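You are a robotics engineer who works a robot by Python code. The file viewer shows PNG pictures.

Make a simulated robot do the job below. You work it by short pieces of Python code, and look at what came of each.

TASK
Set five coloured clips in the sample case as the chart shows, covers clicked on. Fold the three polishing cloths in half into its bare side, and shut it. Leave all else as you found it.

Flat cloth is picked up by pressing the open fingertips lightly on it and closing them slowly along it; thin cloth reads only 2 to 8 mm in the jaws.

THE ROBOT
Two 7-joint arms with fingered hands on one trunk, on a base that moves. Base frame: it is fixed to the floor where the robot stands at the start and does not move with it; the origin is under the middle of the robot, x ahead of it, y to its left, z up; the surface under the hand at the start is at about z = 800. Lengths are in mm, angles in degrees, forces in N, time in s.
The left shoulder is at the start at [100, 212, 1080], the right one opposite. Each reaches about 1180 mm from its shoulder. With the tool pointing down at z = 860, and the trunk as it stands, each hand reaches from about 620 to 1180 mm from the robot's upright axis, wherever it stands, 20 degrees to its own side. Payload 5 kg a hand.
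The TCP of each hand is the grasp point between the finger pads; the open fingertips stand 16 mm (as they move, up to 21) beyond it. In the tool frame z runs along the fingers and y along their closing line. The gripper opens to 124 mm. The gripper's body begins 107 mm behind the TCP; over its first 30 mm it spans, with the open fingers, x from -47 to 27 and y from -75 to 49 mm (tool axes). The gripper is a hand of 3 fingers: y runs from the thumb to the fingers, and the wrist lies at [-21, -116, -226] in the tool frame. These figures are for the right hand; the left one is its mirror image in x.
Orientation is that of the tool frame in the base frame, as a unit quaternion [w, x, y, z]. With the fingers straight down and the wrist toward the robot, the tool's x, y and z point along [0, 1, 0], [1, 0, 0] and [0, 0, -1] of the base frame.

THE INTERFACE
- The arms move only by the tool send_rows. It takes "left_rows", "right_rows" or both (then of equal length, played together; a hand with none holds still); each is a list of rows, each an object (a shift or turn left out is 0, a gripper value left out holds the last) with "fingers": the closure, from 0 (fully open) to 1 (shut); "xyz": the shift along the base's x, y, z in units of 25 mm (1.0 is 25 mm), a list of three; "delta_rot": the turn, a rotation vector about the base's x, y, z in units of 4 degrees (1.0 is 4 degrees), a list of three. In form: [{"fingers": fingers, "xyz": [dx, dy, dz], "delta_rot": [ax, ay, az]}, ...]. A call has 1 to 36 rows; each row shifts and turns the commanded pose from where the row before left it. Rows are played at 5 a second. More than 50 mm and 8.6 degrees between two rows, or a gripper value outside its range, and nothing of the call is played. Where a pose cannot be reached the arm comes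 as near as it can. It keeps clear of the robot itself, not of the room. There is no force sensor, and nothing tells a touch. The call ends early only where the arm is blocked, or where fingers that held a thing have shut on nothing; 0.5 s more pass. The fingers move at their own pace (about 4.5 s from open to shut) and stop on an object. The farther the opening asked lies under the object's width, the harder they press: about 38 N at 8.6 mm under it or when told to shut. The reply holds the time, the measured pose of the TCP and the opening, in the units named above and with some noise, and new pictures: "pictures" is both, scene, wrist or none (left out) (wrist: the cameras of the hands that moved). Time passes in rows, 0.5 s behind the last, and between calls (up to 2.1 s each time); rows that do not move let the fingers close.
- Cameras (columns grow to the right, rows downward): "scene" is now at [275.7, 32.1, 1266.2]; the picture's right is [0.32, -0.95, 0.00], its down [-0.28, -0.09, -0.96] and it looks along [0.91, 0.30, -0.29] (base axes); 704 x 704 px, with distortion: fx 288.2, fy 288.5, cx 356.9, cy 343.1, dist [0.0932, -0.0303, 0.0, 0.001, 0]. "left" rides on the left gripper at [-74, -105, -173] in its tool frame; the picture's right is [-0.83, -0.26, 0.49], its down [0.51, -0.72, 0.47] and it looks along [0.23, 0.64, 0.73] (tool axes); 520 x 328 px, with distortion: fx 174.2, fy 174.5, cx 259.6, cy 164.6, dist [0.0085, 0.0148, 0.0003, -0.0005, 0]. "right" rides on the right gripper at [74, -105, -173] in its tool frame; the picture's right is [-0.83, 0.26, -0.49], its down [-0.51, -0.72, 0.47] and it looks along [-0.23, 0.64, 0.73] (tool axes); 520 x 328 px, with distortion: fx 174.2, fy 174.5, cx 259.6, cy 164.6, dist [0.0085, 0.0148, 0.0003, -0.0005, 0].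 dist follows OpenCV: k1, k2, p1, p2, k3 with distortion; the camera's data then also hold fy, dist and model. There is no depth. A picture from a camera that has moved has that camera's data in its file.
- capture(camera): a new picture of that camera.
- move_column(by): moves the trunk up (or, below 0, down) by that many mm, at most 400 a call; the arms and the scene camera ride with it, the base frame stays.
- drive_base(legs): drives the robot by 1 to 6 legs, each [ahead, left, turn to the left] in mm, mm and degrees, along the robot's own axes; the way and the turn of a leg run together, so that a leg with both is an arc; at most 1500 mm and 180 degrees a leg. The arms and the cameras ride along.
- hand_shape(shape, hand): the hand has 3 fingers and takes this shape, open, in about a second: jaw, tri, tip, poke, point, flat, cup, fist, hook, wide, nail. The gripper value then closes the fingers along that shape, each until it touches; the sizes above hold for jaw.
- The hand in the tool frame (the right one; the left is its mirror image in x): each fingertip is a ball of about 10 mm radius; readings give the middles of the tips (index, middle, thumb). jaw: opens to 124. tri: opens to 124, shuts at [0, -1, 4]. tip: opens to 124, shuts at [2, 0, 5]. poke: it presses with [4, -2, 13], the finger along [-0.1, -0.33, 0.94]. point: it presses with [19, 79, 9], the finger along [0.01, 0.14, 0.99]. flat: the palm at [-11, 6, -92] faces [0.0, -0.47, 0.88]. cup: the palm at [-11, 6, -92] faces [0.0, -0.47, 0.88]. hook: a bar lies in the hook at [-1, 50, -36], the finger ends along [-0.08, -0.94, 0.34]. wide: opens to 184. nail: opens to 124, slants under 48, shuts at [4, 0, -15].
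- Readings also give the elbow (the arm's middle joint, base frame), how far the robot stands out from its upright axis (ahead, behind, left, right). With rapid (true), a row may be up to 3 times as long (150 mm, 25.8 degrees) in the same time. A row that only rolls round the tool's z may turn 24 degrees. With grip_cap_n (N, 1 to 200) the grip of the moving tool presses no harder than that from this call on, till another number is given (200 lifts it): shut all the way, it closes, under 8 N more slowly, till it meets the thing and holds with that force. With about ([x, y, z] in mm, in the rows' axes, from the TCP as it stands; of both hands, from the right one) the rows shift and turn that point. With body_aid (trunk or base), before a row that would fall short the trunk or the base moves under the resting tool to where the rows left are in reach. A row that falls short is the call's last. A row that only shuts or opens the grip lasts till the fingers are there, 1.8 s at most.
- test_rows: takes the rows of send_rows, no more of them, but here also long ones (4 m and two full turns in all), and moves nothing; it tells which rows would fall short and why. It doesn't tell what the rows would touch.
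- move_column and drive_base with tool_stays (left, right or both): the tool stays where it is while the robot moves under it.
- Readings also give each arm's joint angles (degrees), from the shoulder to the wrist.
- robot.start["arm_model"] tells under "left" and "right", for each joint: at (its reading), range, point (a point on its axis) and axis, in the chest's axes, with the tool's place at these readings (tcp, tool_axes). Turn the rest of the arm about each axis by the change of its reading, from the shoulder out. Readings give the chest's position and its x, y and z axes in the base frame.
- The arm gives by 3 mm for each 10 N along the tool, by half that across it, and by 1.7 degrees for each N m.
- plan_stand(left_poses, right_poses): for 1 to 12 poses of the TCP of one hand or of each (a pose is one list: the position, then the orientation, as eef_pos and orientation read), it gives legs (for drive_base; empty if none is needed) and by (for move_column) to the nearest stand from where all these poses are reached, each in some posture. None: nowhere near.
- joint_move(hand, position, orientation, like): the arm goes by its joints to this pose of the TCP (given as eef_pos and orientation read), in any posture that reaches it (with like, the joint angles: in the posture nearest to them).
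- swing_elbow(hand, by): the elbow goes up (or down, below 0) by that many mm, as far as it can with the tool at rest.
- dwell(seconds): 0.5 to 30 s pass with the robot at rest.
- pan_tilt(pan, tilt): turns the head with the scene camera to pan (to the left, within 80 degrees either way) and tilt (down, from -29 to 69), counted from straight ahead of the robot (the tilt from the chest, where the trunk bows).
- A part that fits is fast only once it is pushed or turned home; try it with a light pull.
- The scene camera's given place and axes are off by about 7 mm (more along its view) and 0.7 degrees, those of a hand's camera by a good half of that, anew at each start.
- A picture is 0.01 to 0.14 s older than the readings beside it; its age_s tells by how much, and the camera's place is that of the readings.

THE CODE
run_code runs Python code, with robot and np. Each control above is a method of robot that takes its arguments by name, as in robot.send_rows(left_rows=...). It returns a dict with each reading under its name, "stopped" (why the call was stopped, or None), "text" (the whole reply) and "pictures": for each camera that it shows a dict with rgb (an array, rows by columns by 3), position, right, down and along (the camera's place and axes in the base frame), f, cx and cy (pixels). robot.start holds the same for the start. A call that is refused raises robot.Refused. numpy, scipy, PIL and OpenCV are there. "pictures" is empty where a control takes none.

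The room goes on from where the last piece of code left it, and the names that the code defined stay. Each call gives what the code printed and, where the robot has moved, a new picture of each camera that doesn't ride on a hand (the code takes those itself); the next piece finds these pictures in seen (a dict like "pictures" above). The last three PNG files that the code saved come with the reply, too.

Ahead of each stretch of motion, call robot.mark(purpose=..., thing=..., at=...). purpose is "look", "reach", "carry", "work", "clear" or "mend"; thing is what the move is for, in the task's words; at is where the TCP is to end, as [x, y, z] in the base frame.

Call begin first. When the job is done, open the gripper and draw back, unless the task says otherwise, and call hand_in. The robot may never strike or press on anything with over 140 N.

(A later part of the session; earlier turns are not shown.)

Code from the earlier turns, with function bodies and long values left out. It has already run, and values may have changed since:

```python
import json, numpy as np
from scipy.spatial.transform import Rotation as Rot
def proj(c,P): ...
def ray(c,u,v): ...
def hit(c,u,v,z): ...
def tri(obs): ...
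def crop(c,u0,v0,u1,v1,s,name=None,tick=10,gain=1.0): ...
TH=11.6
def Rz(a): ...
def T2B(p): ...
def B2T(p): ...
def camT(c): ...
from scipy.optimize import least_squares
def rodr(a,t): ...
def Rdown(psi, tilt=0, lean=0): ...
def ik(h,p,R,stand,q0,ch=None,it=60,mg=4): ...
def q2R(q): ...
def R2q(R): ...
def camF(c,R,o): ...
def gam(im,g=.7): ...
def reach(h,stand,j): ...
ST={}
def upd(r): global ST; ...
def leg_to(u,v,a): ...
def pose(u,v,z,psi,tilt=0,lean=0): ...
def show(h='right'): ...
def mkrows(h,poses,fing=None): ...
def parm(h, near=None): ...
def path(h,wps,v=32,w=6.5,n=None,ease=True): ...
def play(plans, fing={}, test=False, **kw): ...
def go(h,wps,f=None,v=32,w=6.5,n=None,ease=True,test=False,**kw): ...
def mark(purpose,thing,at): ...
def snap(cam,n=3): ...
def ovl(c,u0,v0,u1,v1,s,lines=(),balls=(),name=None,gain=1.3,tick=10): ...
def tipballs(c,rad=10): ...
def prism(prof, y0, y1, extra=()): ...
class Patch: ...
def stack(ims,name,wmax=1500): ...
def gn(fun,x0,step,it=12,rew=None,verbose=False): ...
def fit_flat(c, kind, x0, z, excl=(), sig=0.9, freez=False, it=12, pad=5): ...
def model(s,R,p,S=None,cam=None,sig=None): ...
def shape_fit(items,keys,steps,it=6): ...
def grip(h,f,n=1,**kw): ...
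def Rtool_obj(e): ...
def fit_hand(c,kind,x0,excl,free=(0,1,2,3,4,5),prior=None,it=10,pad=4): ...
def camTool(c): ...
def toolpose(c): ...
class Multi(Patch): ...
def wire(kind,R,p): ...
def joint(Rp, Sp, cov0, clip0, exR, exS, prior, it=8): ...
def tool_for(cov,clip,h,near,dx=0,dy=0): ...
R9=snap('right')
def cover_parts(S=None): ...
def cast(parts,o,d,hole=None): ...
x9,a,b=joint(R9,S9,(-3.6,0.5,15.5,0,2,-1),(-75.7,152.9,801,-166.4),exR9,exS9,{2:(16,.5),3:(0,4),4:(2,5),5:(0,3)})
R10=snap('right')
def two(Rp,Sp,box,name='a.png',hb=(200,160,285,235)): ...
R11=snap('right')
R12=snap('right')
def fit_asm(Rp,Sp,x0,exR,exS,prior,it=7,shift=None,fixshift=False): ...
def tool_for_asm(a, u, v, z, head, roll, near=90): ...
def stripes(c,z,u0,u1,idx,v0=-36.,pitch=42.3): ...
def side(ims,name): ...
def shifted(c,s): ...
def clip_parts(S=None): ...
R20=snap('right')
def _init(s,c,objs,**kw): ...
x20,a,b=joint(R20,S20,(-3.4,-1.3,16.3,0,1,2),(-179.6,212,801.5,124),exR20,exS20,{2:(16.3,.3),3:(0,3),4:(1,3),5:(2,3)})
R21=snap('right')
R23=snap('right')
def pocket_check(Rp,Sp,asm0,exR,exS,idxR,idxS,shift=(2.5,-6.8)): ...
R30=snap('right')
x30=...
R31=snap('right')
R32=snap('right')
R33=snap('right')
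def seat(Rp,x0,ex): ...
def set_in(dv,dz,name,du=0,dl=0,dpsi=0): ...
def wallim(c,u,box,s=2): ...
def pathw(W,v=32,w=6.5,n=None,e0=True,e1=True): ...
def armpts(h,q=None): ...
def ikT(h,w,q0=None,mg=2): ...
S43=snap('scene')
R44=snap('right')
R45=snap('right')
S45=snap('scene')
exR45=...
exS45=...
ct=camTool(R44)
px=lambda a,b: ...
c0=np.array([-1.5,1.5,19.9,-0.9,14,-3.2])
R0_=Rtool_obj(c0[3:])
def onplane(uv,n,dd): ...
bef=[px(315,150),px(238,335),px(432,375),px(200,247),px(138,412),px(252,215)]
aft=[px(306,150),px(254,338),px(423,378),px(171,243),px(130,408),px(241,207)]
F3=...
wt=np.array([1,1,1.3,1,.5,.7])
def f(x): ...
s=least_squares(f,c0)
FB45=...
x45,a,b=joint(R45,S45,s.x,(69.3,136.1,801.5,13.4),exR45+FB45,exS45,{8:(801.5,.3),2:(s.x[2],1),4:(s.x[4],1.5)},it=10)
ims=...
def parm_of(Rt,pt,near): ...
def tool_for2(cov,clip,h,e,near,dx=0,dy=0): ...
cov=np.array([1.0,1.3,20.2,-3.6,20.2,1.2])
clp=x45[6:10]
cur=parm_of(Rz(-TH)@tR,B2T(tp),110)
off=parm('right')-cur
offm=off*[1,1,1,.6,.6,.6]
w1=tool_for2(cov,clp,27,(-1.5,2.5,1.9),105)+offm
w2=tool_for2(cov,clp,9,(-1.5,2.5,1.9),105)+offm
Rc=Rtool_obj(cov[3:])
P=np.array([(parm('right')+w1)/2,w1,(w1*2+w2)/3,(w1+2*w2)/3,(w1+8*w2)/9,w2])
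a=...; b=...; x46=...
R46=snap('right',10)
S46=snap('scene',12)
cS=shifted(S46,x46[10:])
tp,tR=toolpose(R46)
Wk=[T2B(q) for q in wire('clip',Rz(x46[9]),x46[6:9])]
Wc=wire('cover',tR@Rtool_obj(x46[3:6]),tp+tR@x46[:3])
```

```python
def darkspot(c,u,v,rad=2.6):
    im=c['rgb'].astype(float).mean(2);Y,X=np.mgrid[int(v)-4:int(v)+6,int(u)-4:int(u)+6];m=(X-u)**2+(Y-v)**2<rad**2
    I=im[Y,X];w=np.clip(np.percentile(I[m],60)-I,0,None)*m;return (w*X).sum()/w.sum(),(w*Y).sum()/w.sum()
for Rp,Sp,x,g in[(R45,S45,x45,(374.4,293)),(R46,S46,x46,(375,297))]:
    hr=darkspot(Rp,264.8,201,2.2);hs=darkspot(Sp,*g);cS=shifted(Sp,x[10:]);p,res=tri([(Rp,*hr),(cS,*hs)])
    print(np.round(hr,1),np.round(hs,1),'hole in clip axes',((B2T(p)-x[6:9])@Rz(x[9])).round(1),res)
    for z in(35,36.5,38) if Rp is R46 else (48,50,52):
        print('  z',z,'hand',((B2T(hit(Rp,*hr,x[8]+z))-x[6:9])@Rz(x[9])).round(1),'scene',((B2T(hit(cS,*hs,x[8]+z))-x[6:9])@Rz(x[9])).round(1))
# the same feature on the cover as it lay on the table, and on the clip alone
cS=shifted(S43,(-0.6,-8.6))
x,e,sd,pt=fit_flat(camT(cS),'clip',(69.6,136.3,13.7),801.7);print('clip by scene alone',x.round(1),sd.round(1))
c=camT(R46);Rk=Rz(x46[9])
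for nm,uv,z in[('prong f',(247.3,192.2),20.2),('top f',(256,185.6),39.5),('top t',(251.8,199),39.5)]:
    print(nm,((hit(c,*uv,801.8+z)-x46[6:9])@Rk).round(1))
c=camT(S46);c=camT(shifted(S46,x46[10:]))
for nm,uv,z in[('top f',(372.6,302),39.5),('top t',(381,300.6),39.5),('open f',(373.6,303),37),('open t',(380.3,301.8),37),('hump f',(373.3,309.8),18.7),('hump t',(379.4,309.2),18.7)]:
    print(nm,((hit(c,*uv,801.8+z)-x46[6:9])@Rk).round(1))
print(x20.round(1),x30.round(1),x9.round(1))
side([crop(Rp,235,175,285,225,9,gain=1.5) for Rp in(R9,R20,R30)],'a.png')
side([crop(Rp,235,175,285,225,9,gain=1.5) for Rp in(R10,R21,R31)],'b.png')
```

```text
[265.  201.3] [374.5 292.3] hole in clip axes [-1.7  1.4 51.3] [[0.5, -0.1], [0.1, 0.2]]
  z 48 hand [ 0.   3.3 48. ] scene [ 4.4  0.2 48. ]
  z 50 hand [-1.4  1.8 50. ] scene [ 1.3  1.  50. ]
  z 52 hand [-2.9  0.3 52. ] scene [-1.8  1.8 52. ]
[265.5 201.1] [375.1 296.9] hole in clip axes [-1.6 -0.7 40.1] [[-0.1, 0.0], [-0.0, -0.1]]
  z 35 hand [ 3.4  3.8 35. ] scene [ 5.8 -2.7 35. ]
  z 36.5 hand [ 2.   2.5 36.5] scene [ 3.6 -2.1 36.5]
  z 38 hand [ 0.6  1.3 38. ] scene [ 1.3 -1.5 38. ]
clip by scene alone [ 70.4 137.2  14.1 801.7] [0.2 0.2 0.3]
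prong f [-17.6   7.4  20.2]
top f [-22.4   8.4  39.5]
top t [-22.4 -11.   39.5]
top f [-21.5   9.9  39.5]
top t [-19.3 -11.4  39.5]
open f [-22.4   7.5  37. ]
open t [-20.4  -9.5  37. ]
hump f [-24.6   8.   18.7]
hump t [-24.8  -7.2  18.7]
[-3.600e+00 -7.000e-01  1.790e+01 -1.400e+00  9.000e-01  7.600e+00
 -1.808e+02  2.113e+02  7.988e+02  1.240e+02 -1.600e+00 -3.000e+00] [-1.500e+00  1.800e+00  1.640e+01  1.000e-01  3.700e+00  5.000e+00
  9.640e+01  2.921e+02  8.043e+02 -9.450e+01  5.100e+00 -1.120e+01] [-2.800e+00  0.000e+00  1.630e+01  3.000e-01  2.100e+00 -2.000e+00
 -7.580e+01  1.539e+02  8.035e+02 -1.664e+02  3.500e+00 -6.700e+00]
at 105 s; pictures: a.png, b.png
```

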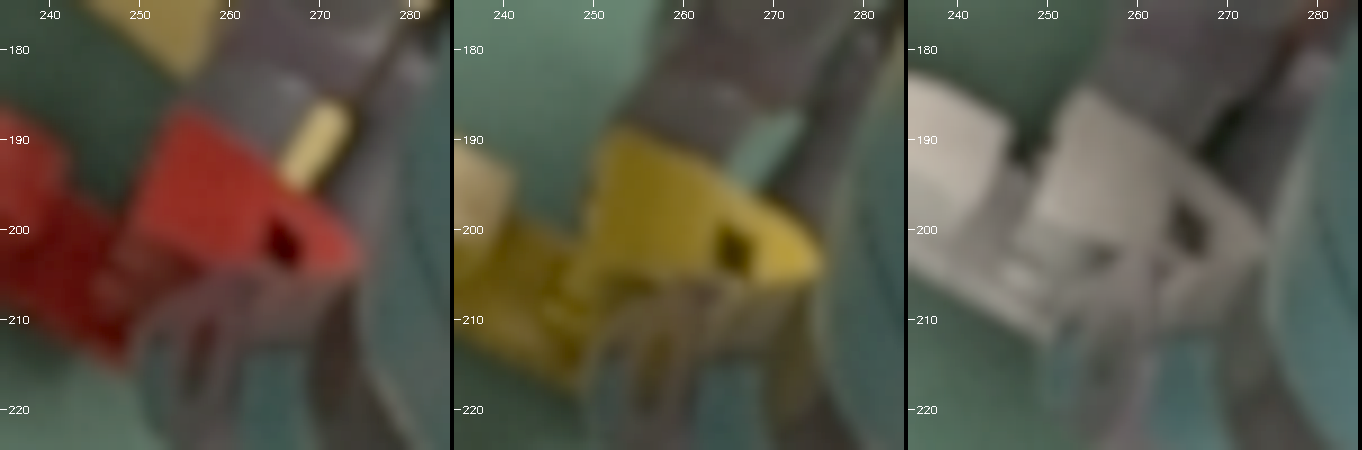

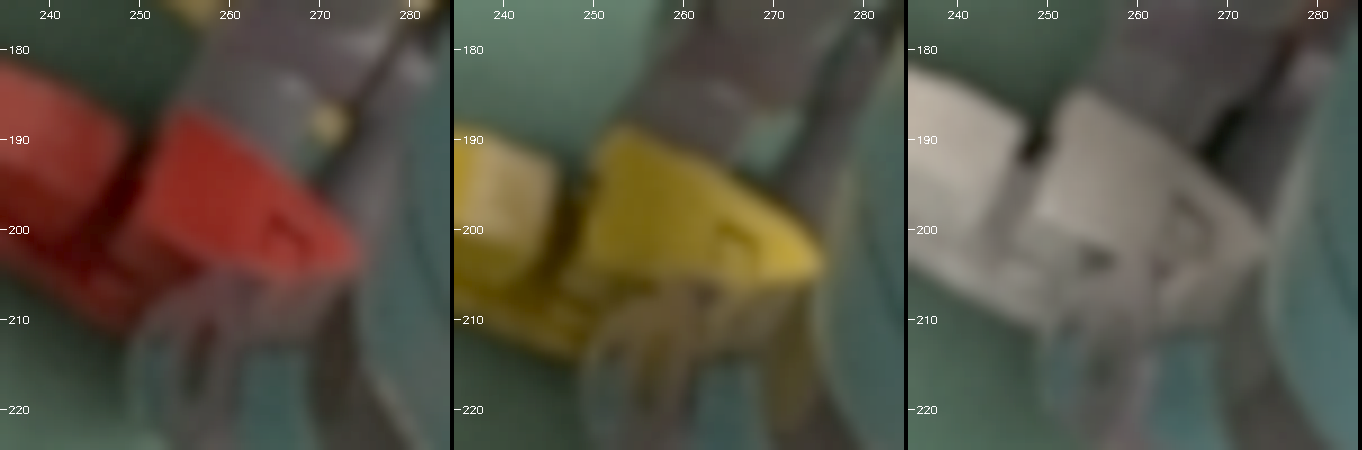

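```python
w0=parm('right');sh2=Rz(13.9)@[-0.7,1.9,0]
wa=w0.copy();wa[2]=842.5;wb=wa.copy();wb[:3]+=sh2;wc=wb.copy();wc[2]=835.5
mark('mend','blue cover',wc)
r=play({'right':np.array([(w0+wa)/2,wa,wb,(wb+wc)/2,wc])})
R47=snap('right');S47=snap('scene',6)
side([crop(R47,225,175,285,225,12,gain=1.9),crop(S47,362,290,390,328,16,gain=2.0)],'a.png')
```

```text
right at [ 63.3 132.5 835.8] psi 104.2 meas-cmd [-0.  -1.2  0.3] [ 0.   0.1 -0.1] grip 12.9 [[8.7, 15.4, 4.6], [-15.7, 13.2, 4.2], [-0.2, -17.0, 3.8]] q [124.8, 35.8, -91.1, 80.4, 117.6, -54.6, -71.3] t 106.7
at 107 s; pictures: scene, a.png
```

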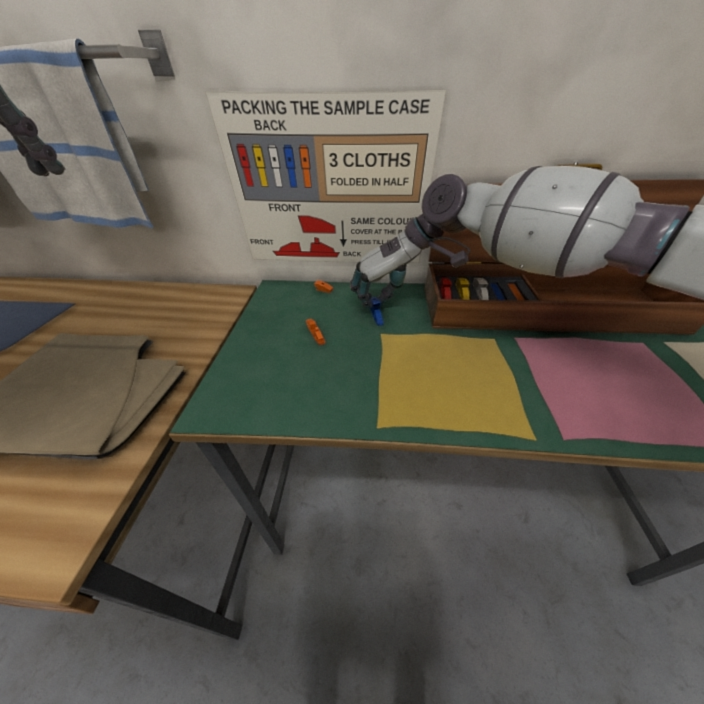

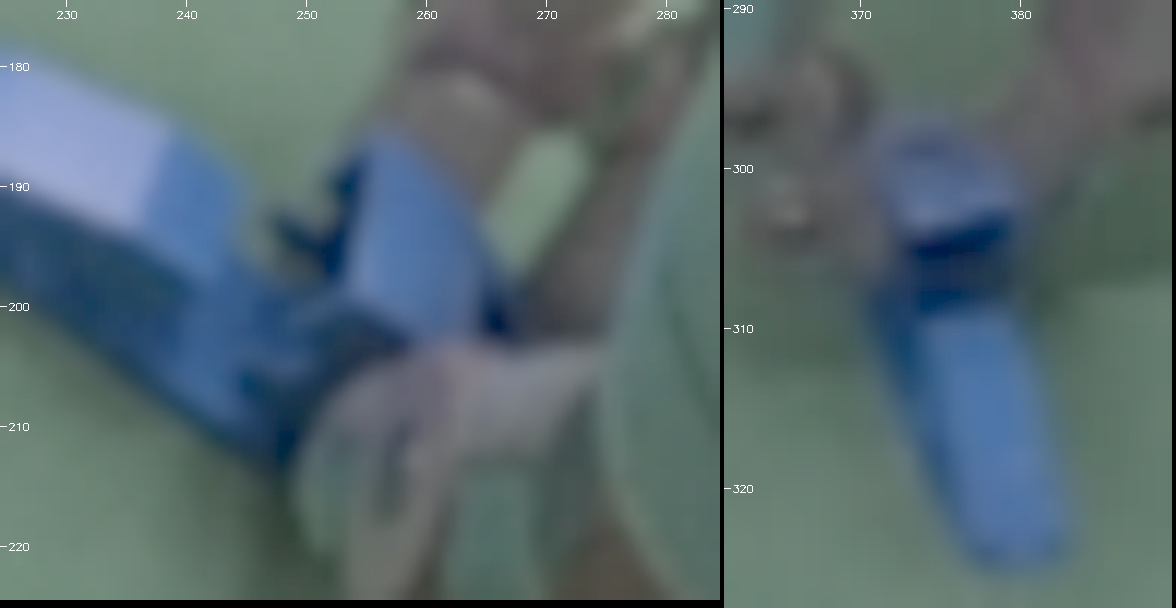

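```python
w0=parm('right');wc=w0.copy();wc[2]=827.5
mark('work','blue cover',wc)
r=play({'right':np.array([(w0+wc)/2,wc])})
R48=snap('right',5);S48=snap('scene',6)
side([crop(R48,225,175,285,225,12,gain=1.9),crop(S48,362,290,390,328,16,gain=2.0)],'a.png')
```

```text
right at [ 63.7 132.8 830.5] psi 104.3 meas-cmd [ 0.3 -0.9  3. ] [-0.1  0.  -0.1] grip 12.9 [[8.7, 15.4, 4.6], [-15.7, 13.2, 4.2], [-0.2, -17.0, 3.8]] q [125.0, 35.8, -92.1, 80.4, 118.3, -53.7, -71.8] t 107.6
at 109 s; pictures: scene, a.png
```

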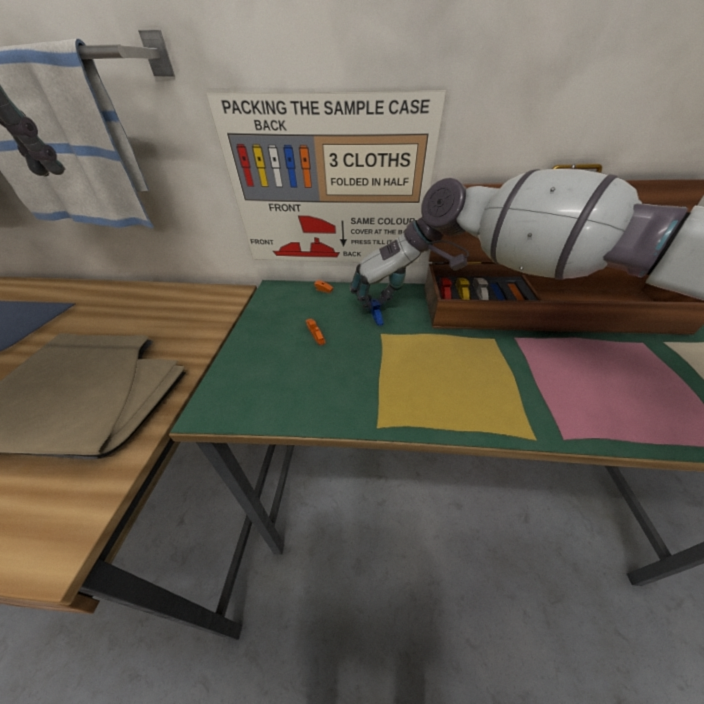

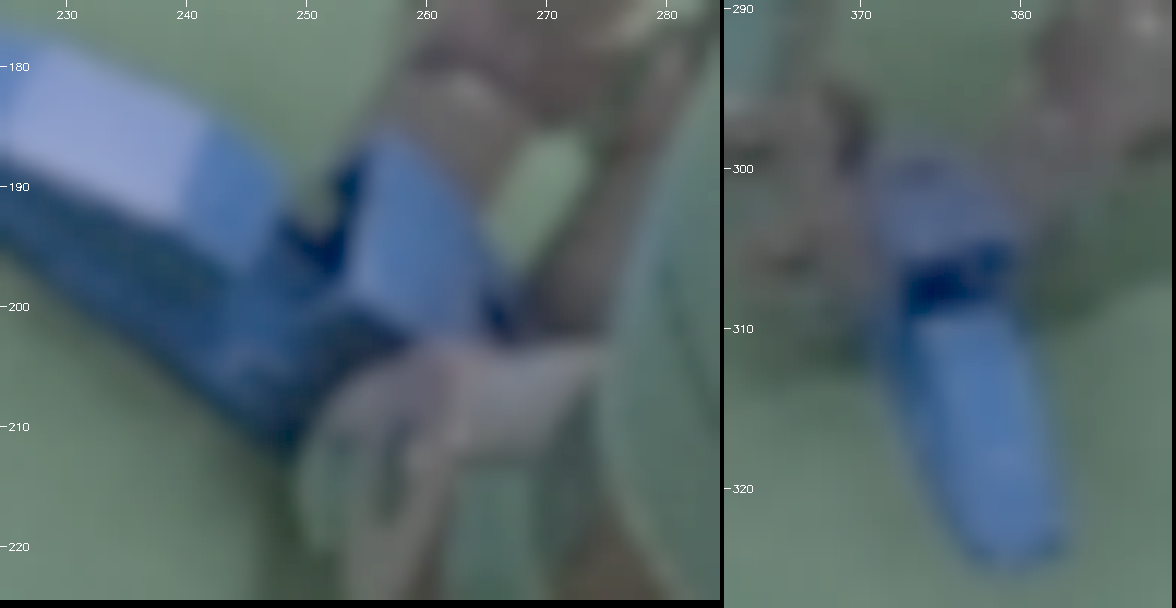

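```python
w0=parm('right');zs=[824,820,816.5,813.5,811.5]
P=np.array([np.r_[w0[:2],z,w0[3:]] for z in zs])
mark('work','blue cover',np.r_[w0[:2],826])
r=play({'right':P})
R49=snap('right',5);S49=snap('scene',6)
side([crop(R49,225,175,285,225,12,gain=1.9),crop(S49,362,290,390,328,16,gain=2.0)],'a.png')
```

```text
right at [ 63.  132.8 826.4] psi 104.1 meas-cmd [-0.4 -0.9 14.9] [-0.4 -0.6  0.1] grip 13.7 [[8.7, 15.4, 4.6], [-16.8, 12.1, 3.5], [-0.5, -18.5, 2.5]] q [124.1, 35.9, -91.5, 80.4, 117.8, -53.1, -72.2] t 110.1
at 110 s; pictures: scene, a.png
```

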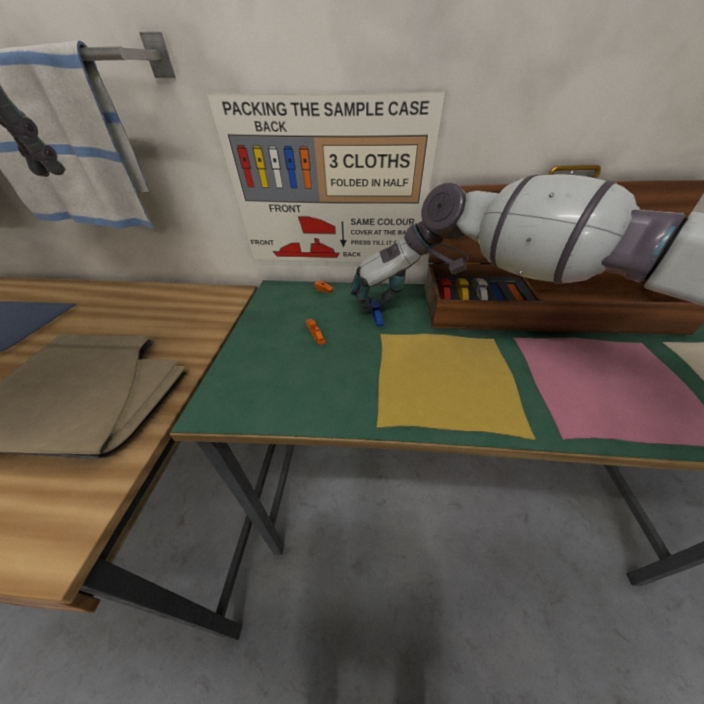

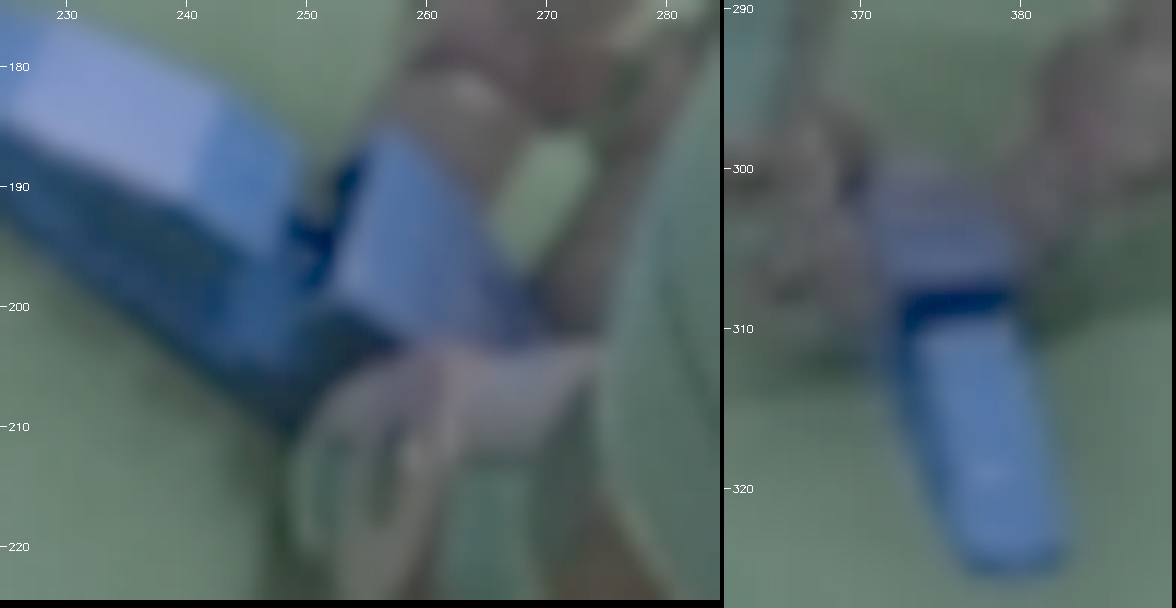

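```python
exR49=[[(247.5,213),(250,207),(254,204),(260,202),(266,203.5),(274,202),(276,198),(300,198),(300,250),(250,240),(249,220)],[(252,184),(254,176),(285,176),(285,204),(271.5,204),(271,198),(267,194),(264,189),(260,184.5),(256,183.5)]]
tp,tR=toolpose(R49);tRT=Rz(-TH)@tR
a0=np.r_[(np.array([69.6,136.5,801.7])-B2T(tp))@tRT,Rot.from_matrix(np.diag([-1.,1,-1])@tRT.T@Rz(13.9)).as_euler('xyz',degrees=True)];print(a0.round(1))
seat(R49,a0,exR49)
exS49=[[(355,290),(370,290),(370.5,300),(371,306),(370,310),(364,312),(355,306)],[(378,292),(392,292),(392,308),(381,306),(380,302)]]
for Rp,Sp in((R48,S48),(R49,S49)):
    x49,a,b=joint(Rp,Sp,(0,2,20.5,-1,18,2),(69.6,136.5,801.7,13.9),exR49,exS49,{8:(801.7,.3)},it=10)
stack([a.view(7),b.view(10)],'a.png')
```

```text
[ 1.8  0.1 25.8 -2.8 18.2 -0.3]
[ 3.3  0.8 25.  -2.  17.2  0.8  8.6] 2.91 0.17
cover in tool [ 0.3 -0.1 18.8 -8.5 15.5  3.9] clip [ 69.5 137.2 801.9  15.5] scene shift [-0.3 -8.6] rms 2.83 sd [0.3 0.3 0.5 0.7 0.7 0.6 0.1 0.2 0.2 0.2 0.3 0.3]
cover in clip axes [-0.5 -1.2 11. ] [-7.3 -2.3  2.4] hole [-1.3  0.9 27.9]
cover in tool [ 2.2 -0.7 18.3 -3.9 21.9 -1. ] clip [ 66.7 136.4 802.4  16.1] scene shift [ 0.4 -8.6] rms 2.74 sd [0.3 0.4 0.3 0.8 0.6 0.9 0.1 0.2 0.2 0.2 0.3 0.2]
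cover in clip axes [ 0.  -1.7  6.3] [-0.9  3.8 -2.6] hole [ 1.2 -1.5 23.2]
at 110 s; pictures: a.png
```

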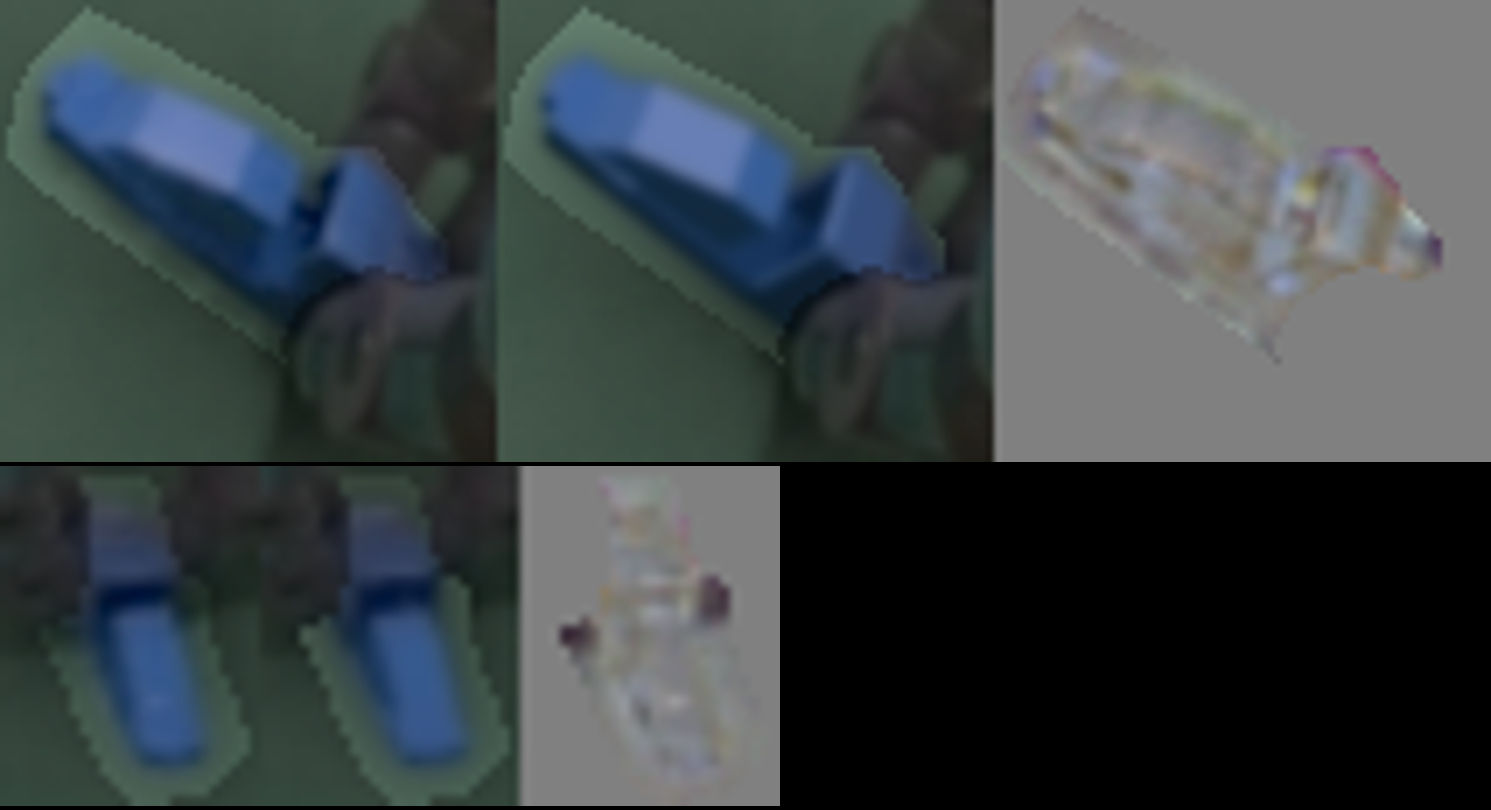

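```python
R49=snap('right',10)
ims=[crop(Rp,236,178,272,212,14,gain=g,tick=5) for Rp,g in((R49,1.9),(R33,1.0),(R12,1.3))]
side(ims,'a.png')
ims=[crop(Rp,236,178,272,212,14,gain=g,tick=5) for Rp,g in((R32,1.0),(R23,1.3),(R11,1.3))]
side(ims,'b.png')
S49=snap('scene',12)
side([crop(S49,362,292,390,328,16,gain=2.0,tick=5),crop(S49,432,268,500,304,12,gain=1.6,tick=5)],'c.png')
```

```text
at 110 s; pictures: a.png, b.png, c.png
```

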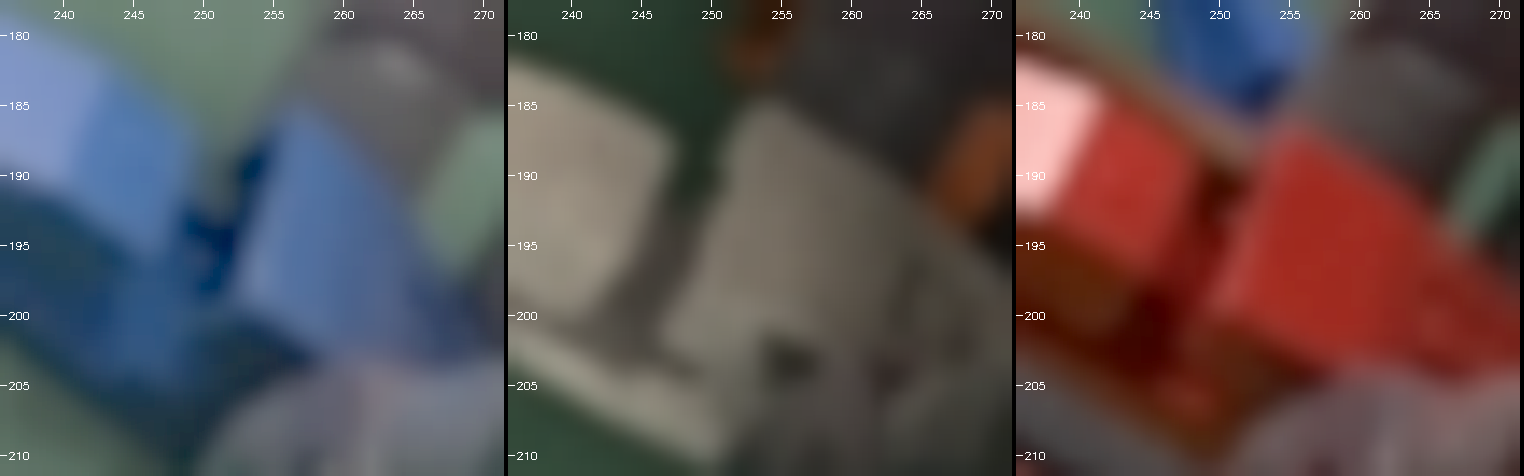

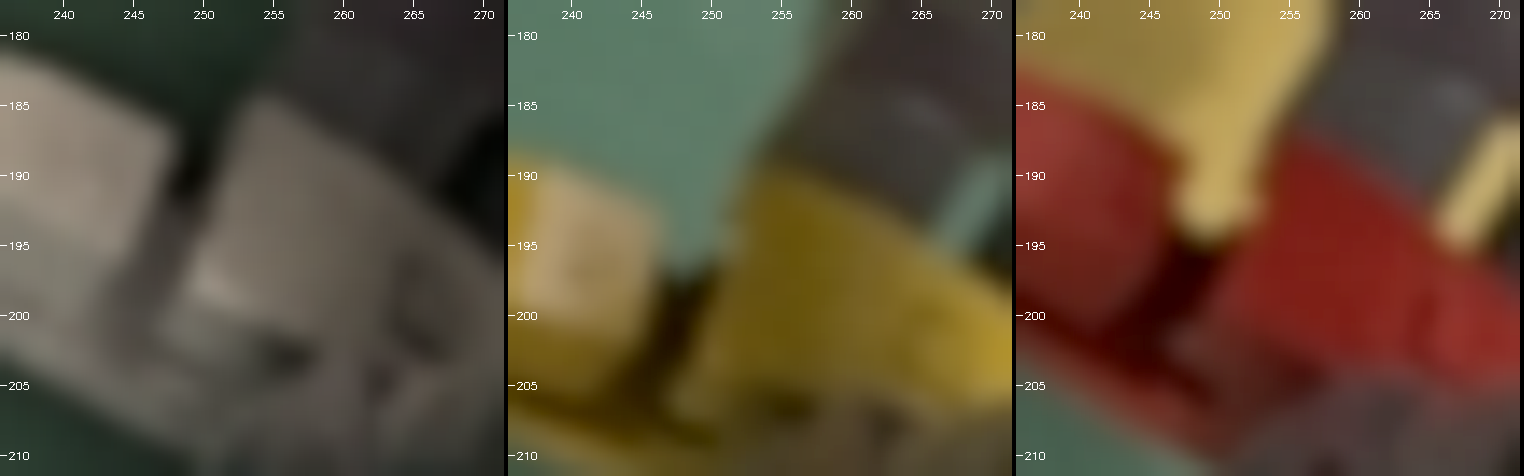

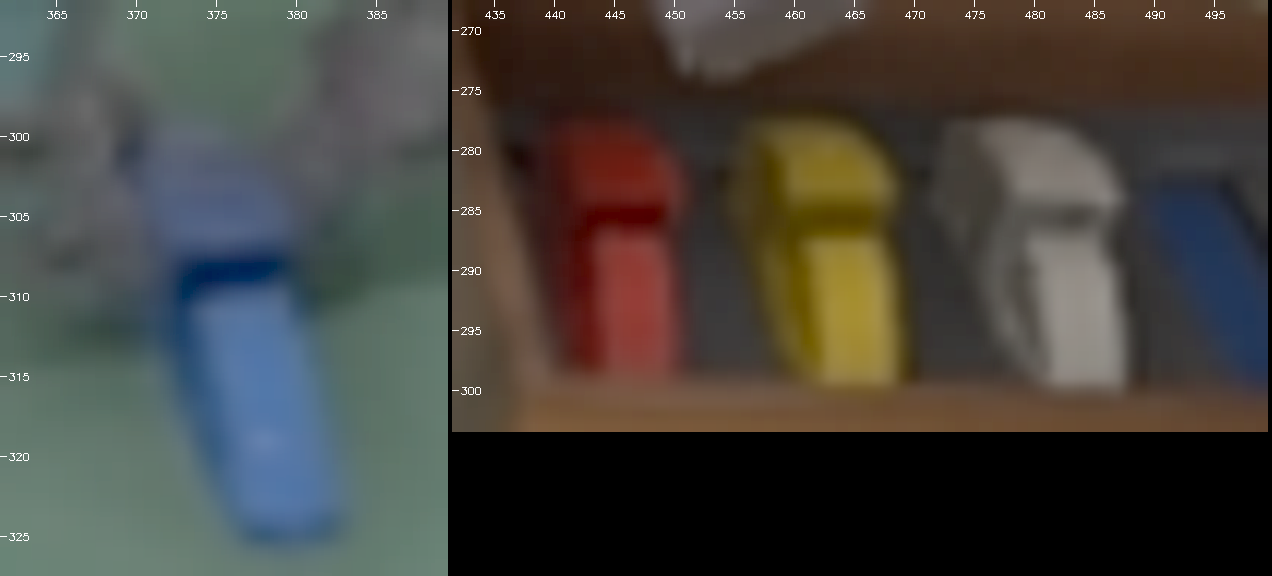

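```python
def stepz(Rp,asm,hump,covr):
    ct=camTool(Rp);R=Rtool_obj(asm[3:6]);o=(ct['position']-asm[:3])@R
    def on(uv,k,val):
        d=ray(ct,*uv)@R;return o+d*(val-o[k])/d[k]
    hx=np.mean([on(q,2,18.7) for q in hump],0)
    cz=np.mean([on(q,0,hx[0]+2.6) for q in covr],0)
    return hx.round(1),cz.round(1)
print('blue ',stepz(R49,np.array([3.3,.8,25,-2,17.5,1.5]),[(249.6,188),(246.5,196.5)],[(256.2,185.3),(252.1,198.7)]))
print('white',stepz(R32,np.array([-1.5,1.8,21.2,0,1,3]),[(247.8,187),(244.3,196)],[(253.5,184),(248.6,197.5)]))
print('red  ',stepz(R12,np.array([-2.8,0,21.3,0,1,-3]),[(248.5,188.5),(245,197)],[(254.8,186),(249.8,199.5)]))
print('yellow',stepz(R23,np.array([-3.6,-.7,22.5,0,1,6]),[(246.5,192.8),(244.6,202)],[(253,189),(249.8,203.5)]))
# scene: dark band between cover top and hump top
def band(Sp,u0,u1,v0,v1):
    L=Sp['rgb'][v0:v1,u0:u1].astype(float).sum(2).mean(1);return L.round(0)
print('blue',band(S49,375,378,303,314));print('red',band(S49,444,448,280,291));print('yel',band(S49,462,466,280,291));print('wht',band(S49,481,485,280,291))
cS=shifted(S49,(0,-8.6));Rk=Rz(15.5)
for h in(5,6.5): print(h,proj(cS,T2B(np.array([[-25.4,0,18.7],[-22.8,0,20.3+h],[-22.8,0,18.3+h]])@Rk.T+[68,136.5,801.7])).round(2).tolist())
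for h in(5,6.5): print(h,proj(cS,T2B(np.array([[-25.4,0,18.7],[-22.8,0,20.3+h],[-22.8,0,18.3+h]])+[112.5,-78.5,841])).round(2).tolist())
```

```text
blue  (array([-24.7,  -0.3,  18.7]), array([-22.1,  -0.3,  26.5]))
white (array([-25. ,   1.2,  18.7]), array([-22.4,   0. ,  27.4]))
red   (array([-24.9,  -0.6,  18.7]), array([-22.3,  -3.8,  30.6]))
yellow (array([-25. ,  -1.6,  18.7]), array([-22.4,  -2.7,  29.1]))
blue [118. 117. 127. 134.  85.  37.  43. 109. 168. 175. 176.]
red [ 67.  75.  79.  88.  76.  44.  43.  86. 132. 136. 135.]
yel [158. 162. 170. 173. 128.  83.  74. 106. 196. 215. 218.]
wht [201. 224. 240. 242. 202. 124. 111. 171. 244. 267. 282.]
5 [[376.39, 310.07], [376.24, 307.23], [376.2, 307.91]]
6.5 [[376.39, 310.07], [376.27, 306.72], [376.23, 307.4]]
5 [[464.51, 288.81], [465.01, 285.81], [464.79, 286.55]]
6.5 [[464.51, 288.81], [465.18, 285.26], [464.95, 286.0]]
at 110 s; pictures: none, as the robot has not moved
```

```python
w0=parm('right');zs=[819,828,838,850]
P=np.array([np.r_[w0[:2],z,w0[3:]] for z in zs])
mark('carry','blue clip',P[-1])
r=play({'right':P})
R50=snap('right',6);S50=snap('scene',6)
side([crop(R50,200,160,290,235,10,gain=1.7),crop(S50,355,280,395,328,15,gain=1.8)],'a.png')
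exS50=[[(p[0]+.5,p[1]-8.5) for p in q] for q in exS49]
x50,a,b=fit_asm(R50,S50,(3.3,.8,25,-3,21,1.5),exR49,exS50,{2:(25,1)},shift=[0,-8.6])
stack([a.view(6),b.view(10)],'b.png')
```

```text
right at [ 63.1 132.6 851. ] psi 104.2 meas-cmd [-0.3 -1.1  1. ] [ 0.   0.  -0.1] grip 12.9 [[8.7, 15.4, 4.6], [-16.4, 13.6, 2.9], [0.3, -17.4, 2.8]] q [126.3, 35.9, -91.4, 80.6, 118.4, -55.1, -70.8] t 111.2
assembly in tool [ 3.4  0.8 23.8 -4.1 16.6  1.3] scene shift [-0.7 -7.7] rms 3.05 sd [0.2 0.2 0.3 0.3 0.3 0.2 0.4 0.3]
at 111 s; pictures: scene, a.png, b.png
```

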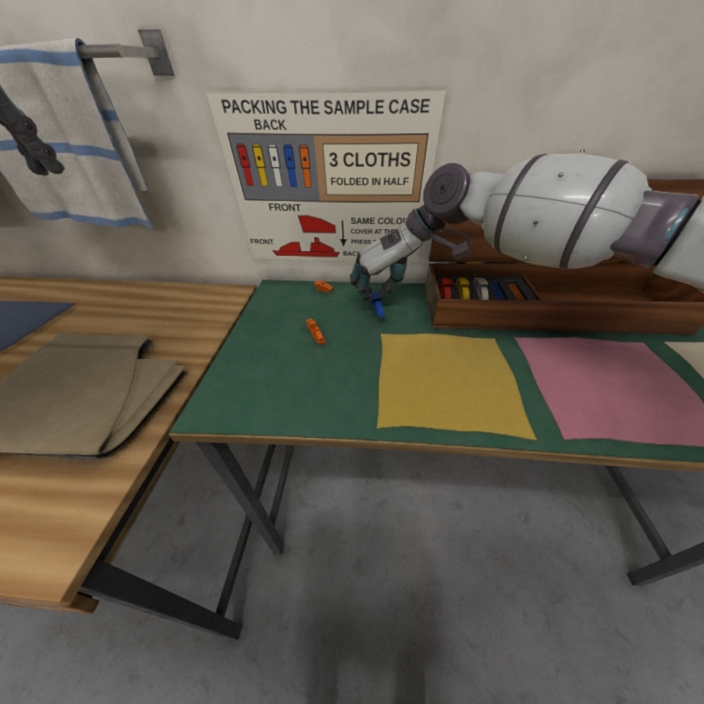

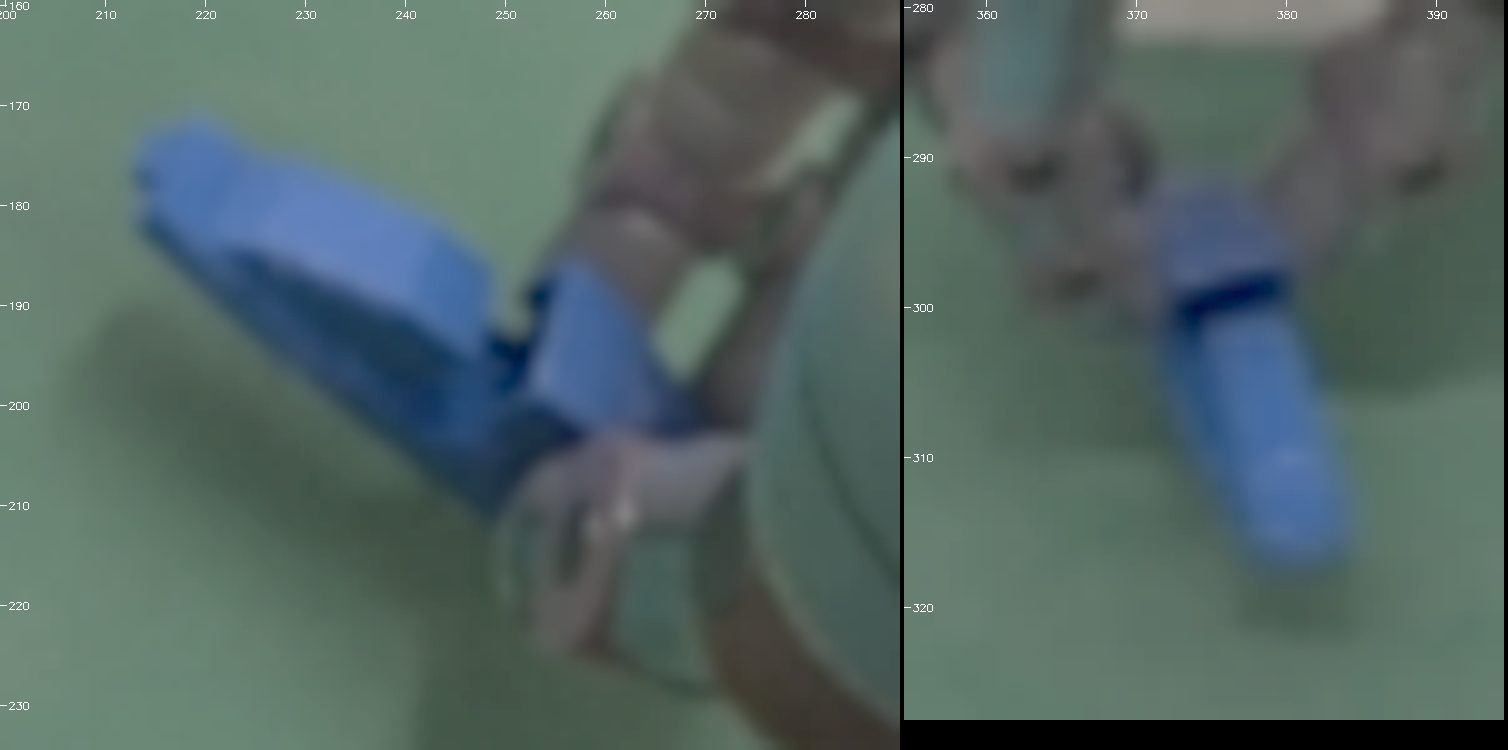

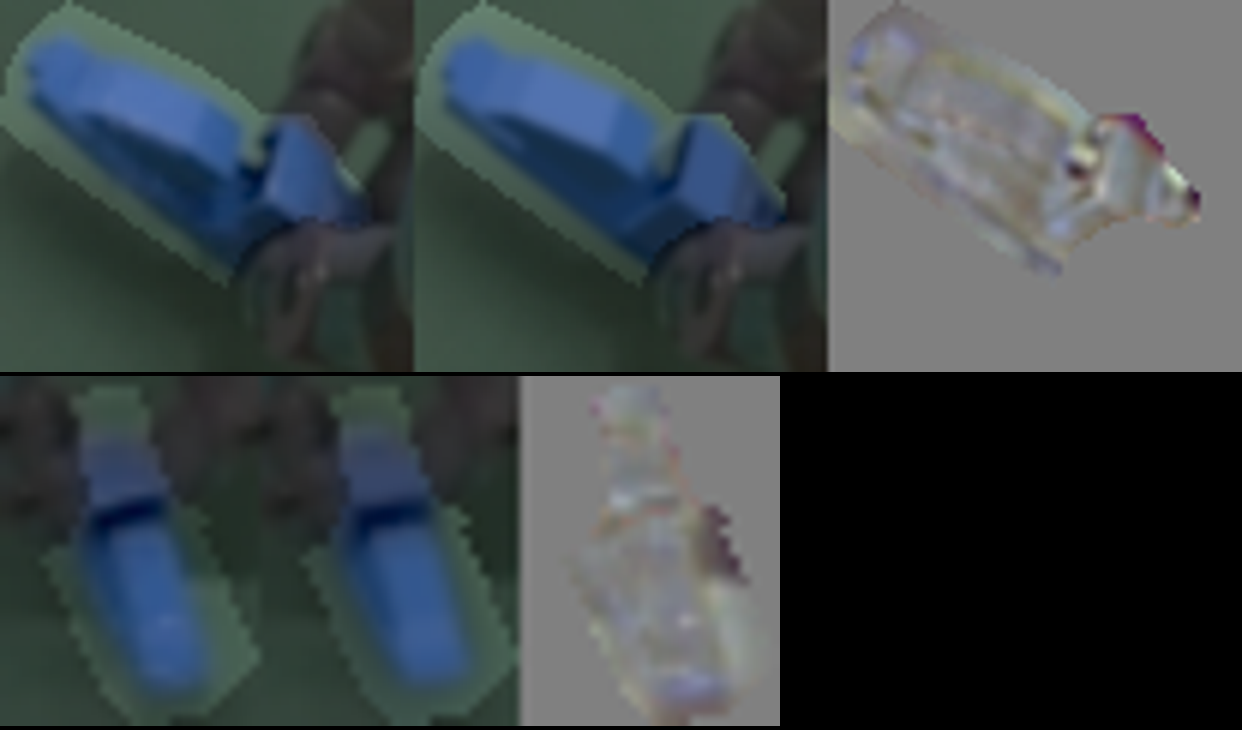

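```python
asm=x50[:6].copy();asm[4]=17.2
wP=tool_for_asm(asm,112.5,-162.8,856,0,11);print(wP.round(1))
w0=parm('right')
P=pathw([w0,(68,110,900,102,-4,-17.5),(82,20,935,97,-8,-17.3),(100,-120,932,wP[3]+1,wP[4]+1,wP[5]),wP+[-1,2,24,0,0,0],wP],v=34)
print(P.round(0));play({'right':P},test=True)
mark('carry','blue clip',wP)
r=play({'right':P})
R51=snap('right',5);S51=snap('scene',6)
side([crop(R51,170,130,330,270,6,gain=1.7),crop(S51,465,255,535,310,10,gain=1.8)],'c.png')
```

```text
[ 108.7 -169.8  880.4   88.7  -15.5  -16.9]
[[  64.  131.  862.  104.   -3.  -18.]
 [  66.  120.  886.  103.   -3.  -18.]
 [  69.  103.  906.  102.   -4.  -17.]
 [  73.   78.  921.  100.   -6.  -17.]
 [  78.   47.  931.   98.   -7.  -17.]
 [  83.   16.  935.   97.   -8.  -17.]
 [  86.  -13.  935.   95.  -10.  -17.]
 [  90.  -44.  934.   93.  -11.  -17.]
 [  94.  -75.  934.   92.  -13.  -17.]
 [  98. -105.  933.   90.  -14.  -17.]
 [ 102. -134.  929.   89.  -15.  -17.]
 [ 107. -163.  912.   89.  -15.  -17.]
 [ 108. -169.  893.   89.  -16.  -17.]
 [ 109. -170.  880.   89.  -16.  -17.]]
14 rows: every row is in reach
right fingertips at the last pose, as now bent (base frame): [[847.0, 335.0, 878.0], [871.0, 335.0, 886.0], [861.0, 305.0, 873.0]]
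right at [ 108.5 -171.4  880.2] psi 88.8 meas-cmd [-0.2 -1.6 -0.2] [ 0.2 -0.1 -0.1] grip 12.2 [[8.7, 15.4, 4.6], [-15.7, 12.0, 3.6], [0.3, -17.4, 2.8]] q [120.1, 55.5, -81.4, 69.2, 133.9, -63.4, -86.7] t 114.5
at 115 s; pictures: scene, c.png
```

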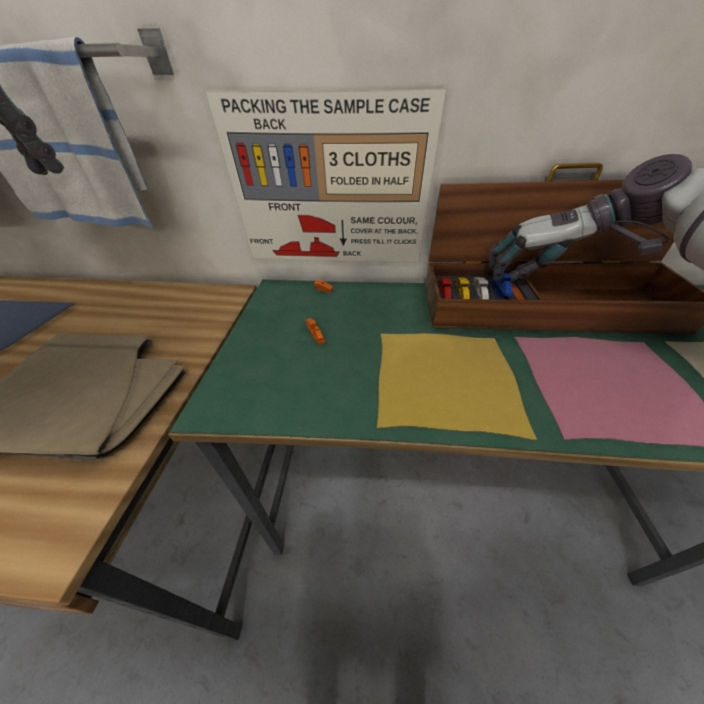

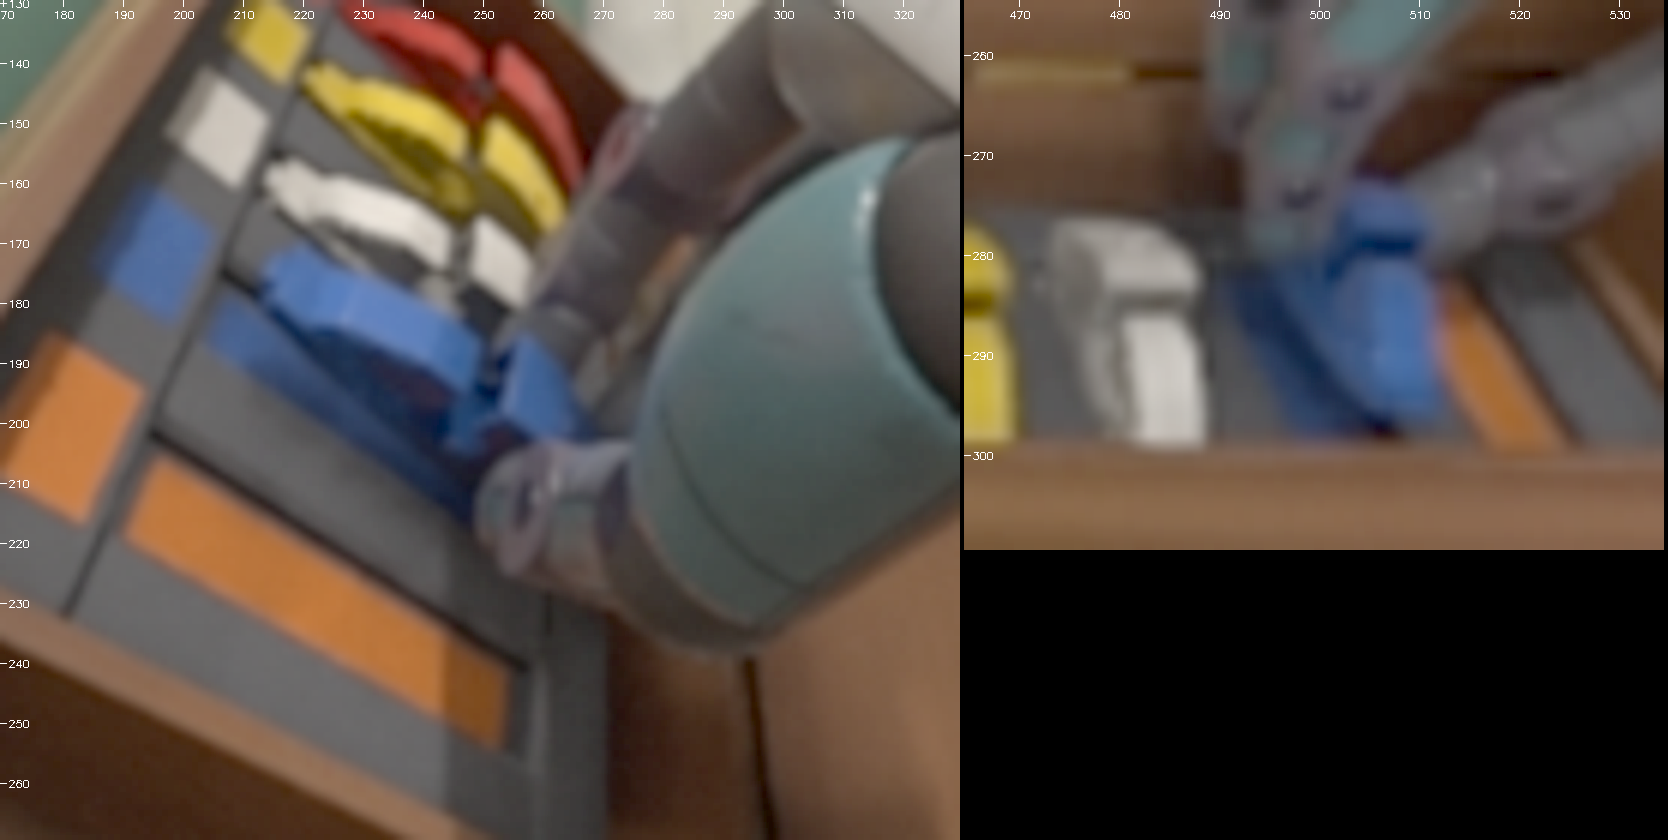

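```python
exS51=[[(488,255),(506,255),(503,272),(501,278),(499,280),(492,280)],[(508,268),(535,262),(535,281),(513,282),(511,279),(510,273)],[(489,281),(495,281),(499,290),(505,297),(505,300),(489,300)],[(513,282),(525,282),(525,300),(513.5,300)],[(490,299),(525,299),(525,310),(490,310)]]
exR51=exR49+[[(203,177),(210,177),(219,187),(250,211),(250,222),(203,190)],[(215,160),(262,160),(258,183),(252,186),(247,183),(238,176),(226,171),(220,168)]]
xc=pocket_check(R51,S51,asm,exR51,exS51,[3,4],[3,4],shift=(0,-8))
for z in(840,843,846):
    c=camT(R51);print(z,[hit(c,a,b,z).round(1).tolist() for a,b in[(195.5,205),(190,218.5),(255,240.5),(253.5,254.5),(207.3,177.3),(203,188)]])
```

```text
assembly in tool [ 3.2  0.4 23.7 -4.8 17.  -0. ] scene shift [-0.5 -8.7] rms 3.47 sd [0.2 0.3 0.2 0.5 0.3 0.3 0.4 0.2]
840 hand [(-147.9, -166.9, -157.4), (-195.7, -211.7, -203.7)] scene [(-157.7, -177.8, -167.8), (-190.3, -213.1, -201.7)]
842 hand [(-147.9, -168.3, -158.1), (-197.2, -213.1, -205.1)] scene [(-157.4, -177.8, -167.6), (-190.3, -211.7, -201.0)]
844 hand [(-147.9, -169.7, -158.8), (-198.7, -214.3, -206.5)] scene [(-169.6, -177.8, -173.7), (-190.3, -210.3, -200.3)]
foot: low edge, centre line, post [array([  52. , -170.8,  856.4]), array([ 141. , -172.7,  856.5]), array([  52.2, -163. ,  857.8]), array([ 141.1, -164.8,  858. ]), array([ 113.1, -164.2,  857.9])]
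840 [[49.3, -195.1, 840.0], [49.4, -211.2, 840.0], [143.4, -193.2, 840.0], [142.6, -211.0, 840.0], [49.6, -152.6, 840.0], [49.7, -170.5, 840.0]]
843 [[48.0, -197.3, 843.0], [48.1, -213.1, 843.0], [140.2, -195.4, 843.0], [139.5, -212.9, 843.0], [48.3, -155.6, 843.0], [48.4, -173.2, 843.0]]
846 [[46.7, -199.5, 846.0], [46.9, -215.0, 846.0], [137.1, -197.7, 846.0], [136.3, -214.8, 846.0], [47.0, -158.7, 846.0], [47.1, -175.9, 846.0]]
at 115 s; pictures: a.png, b.png
```

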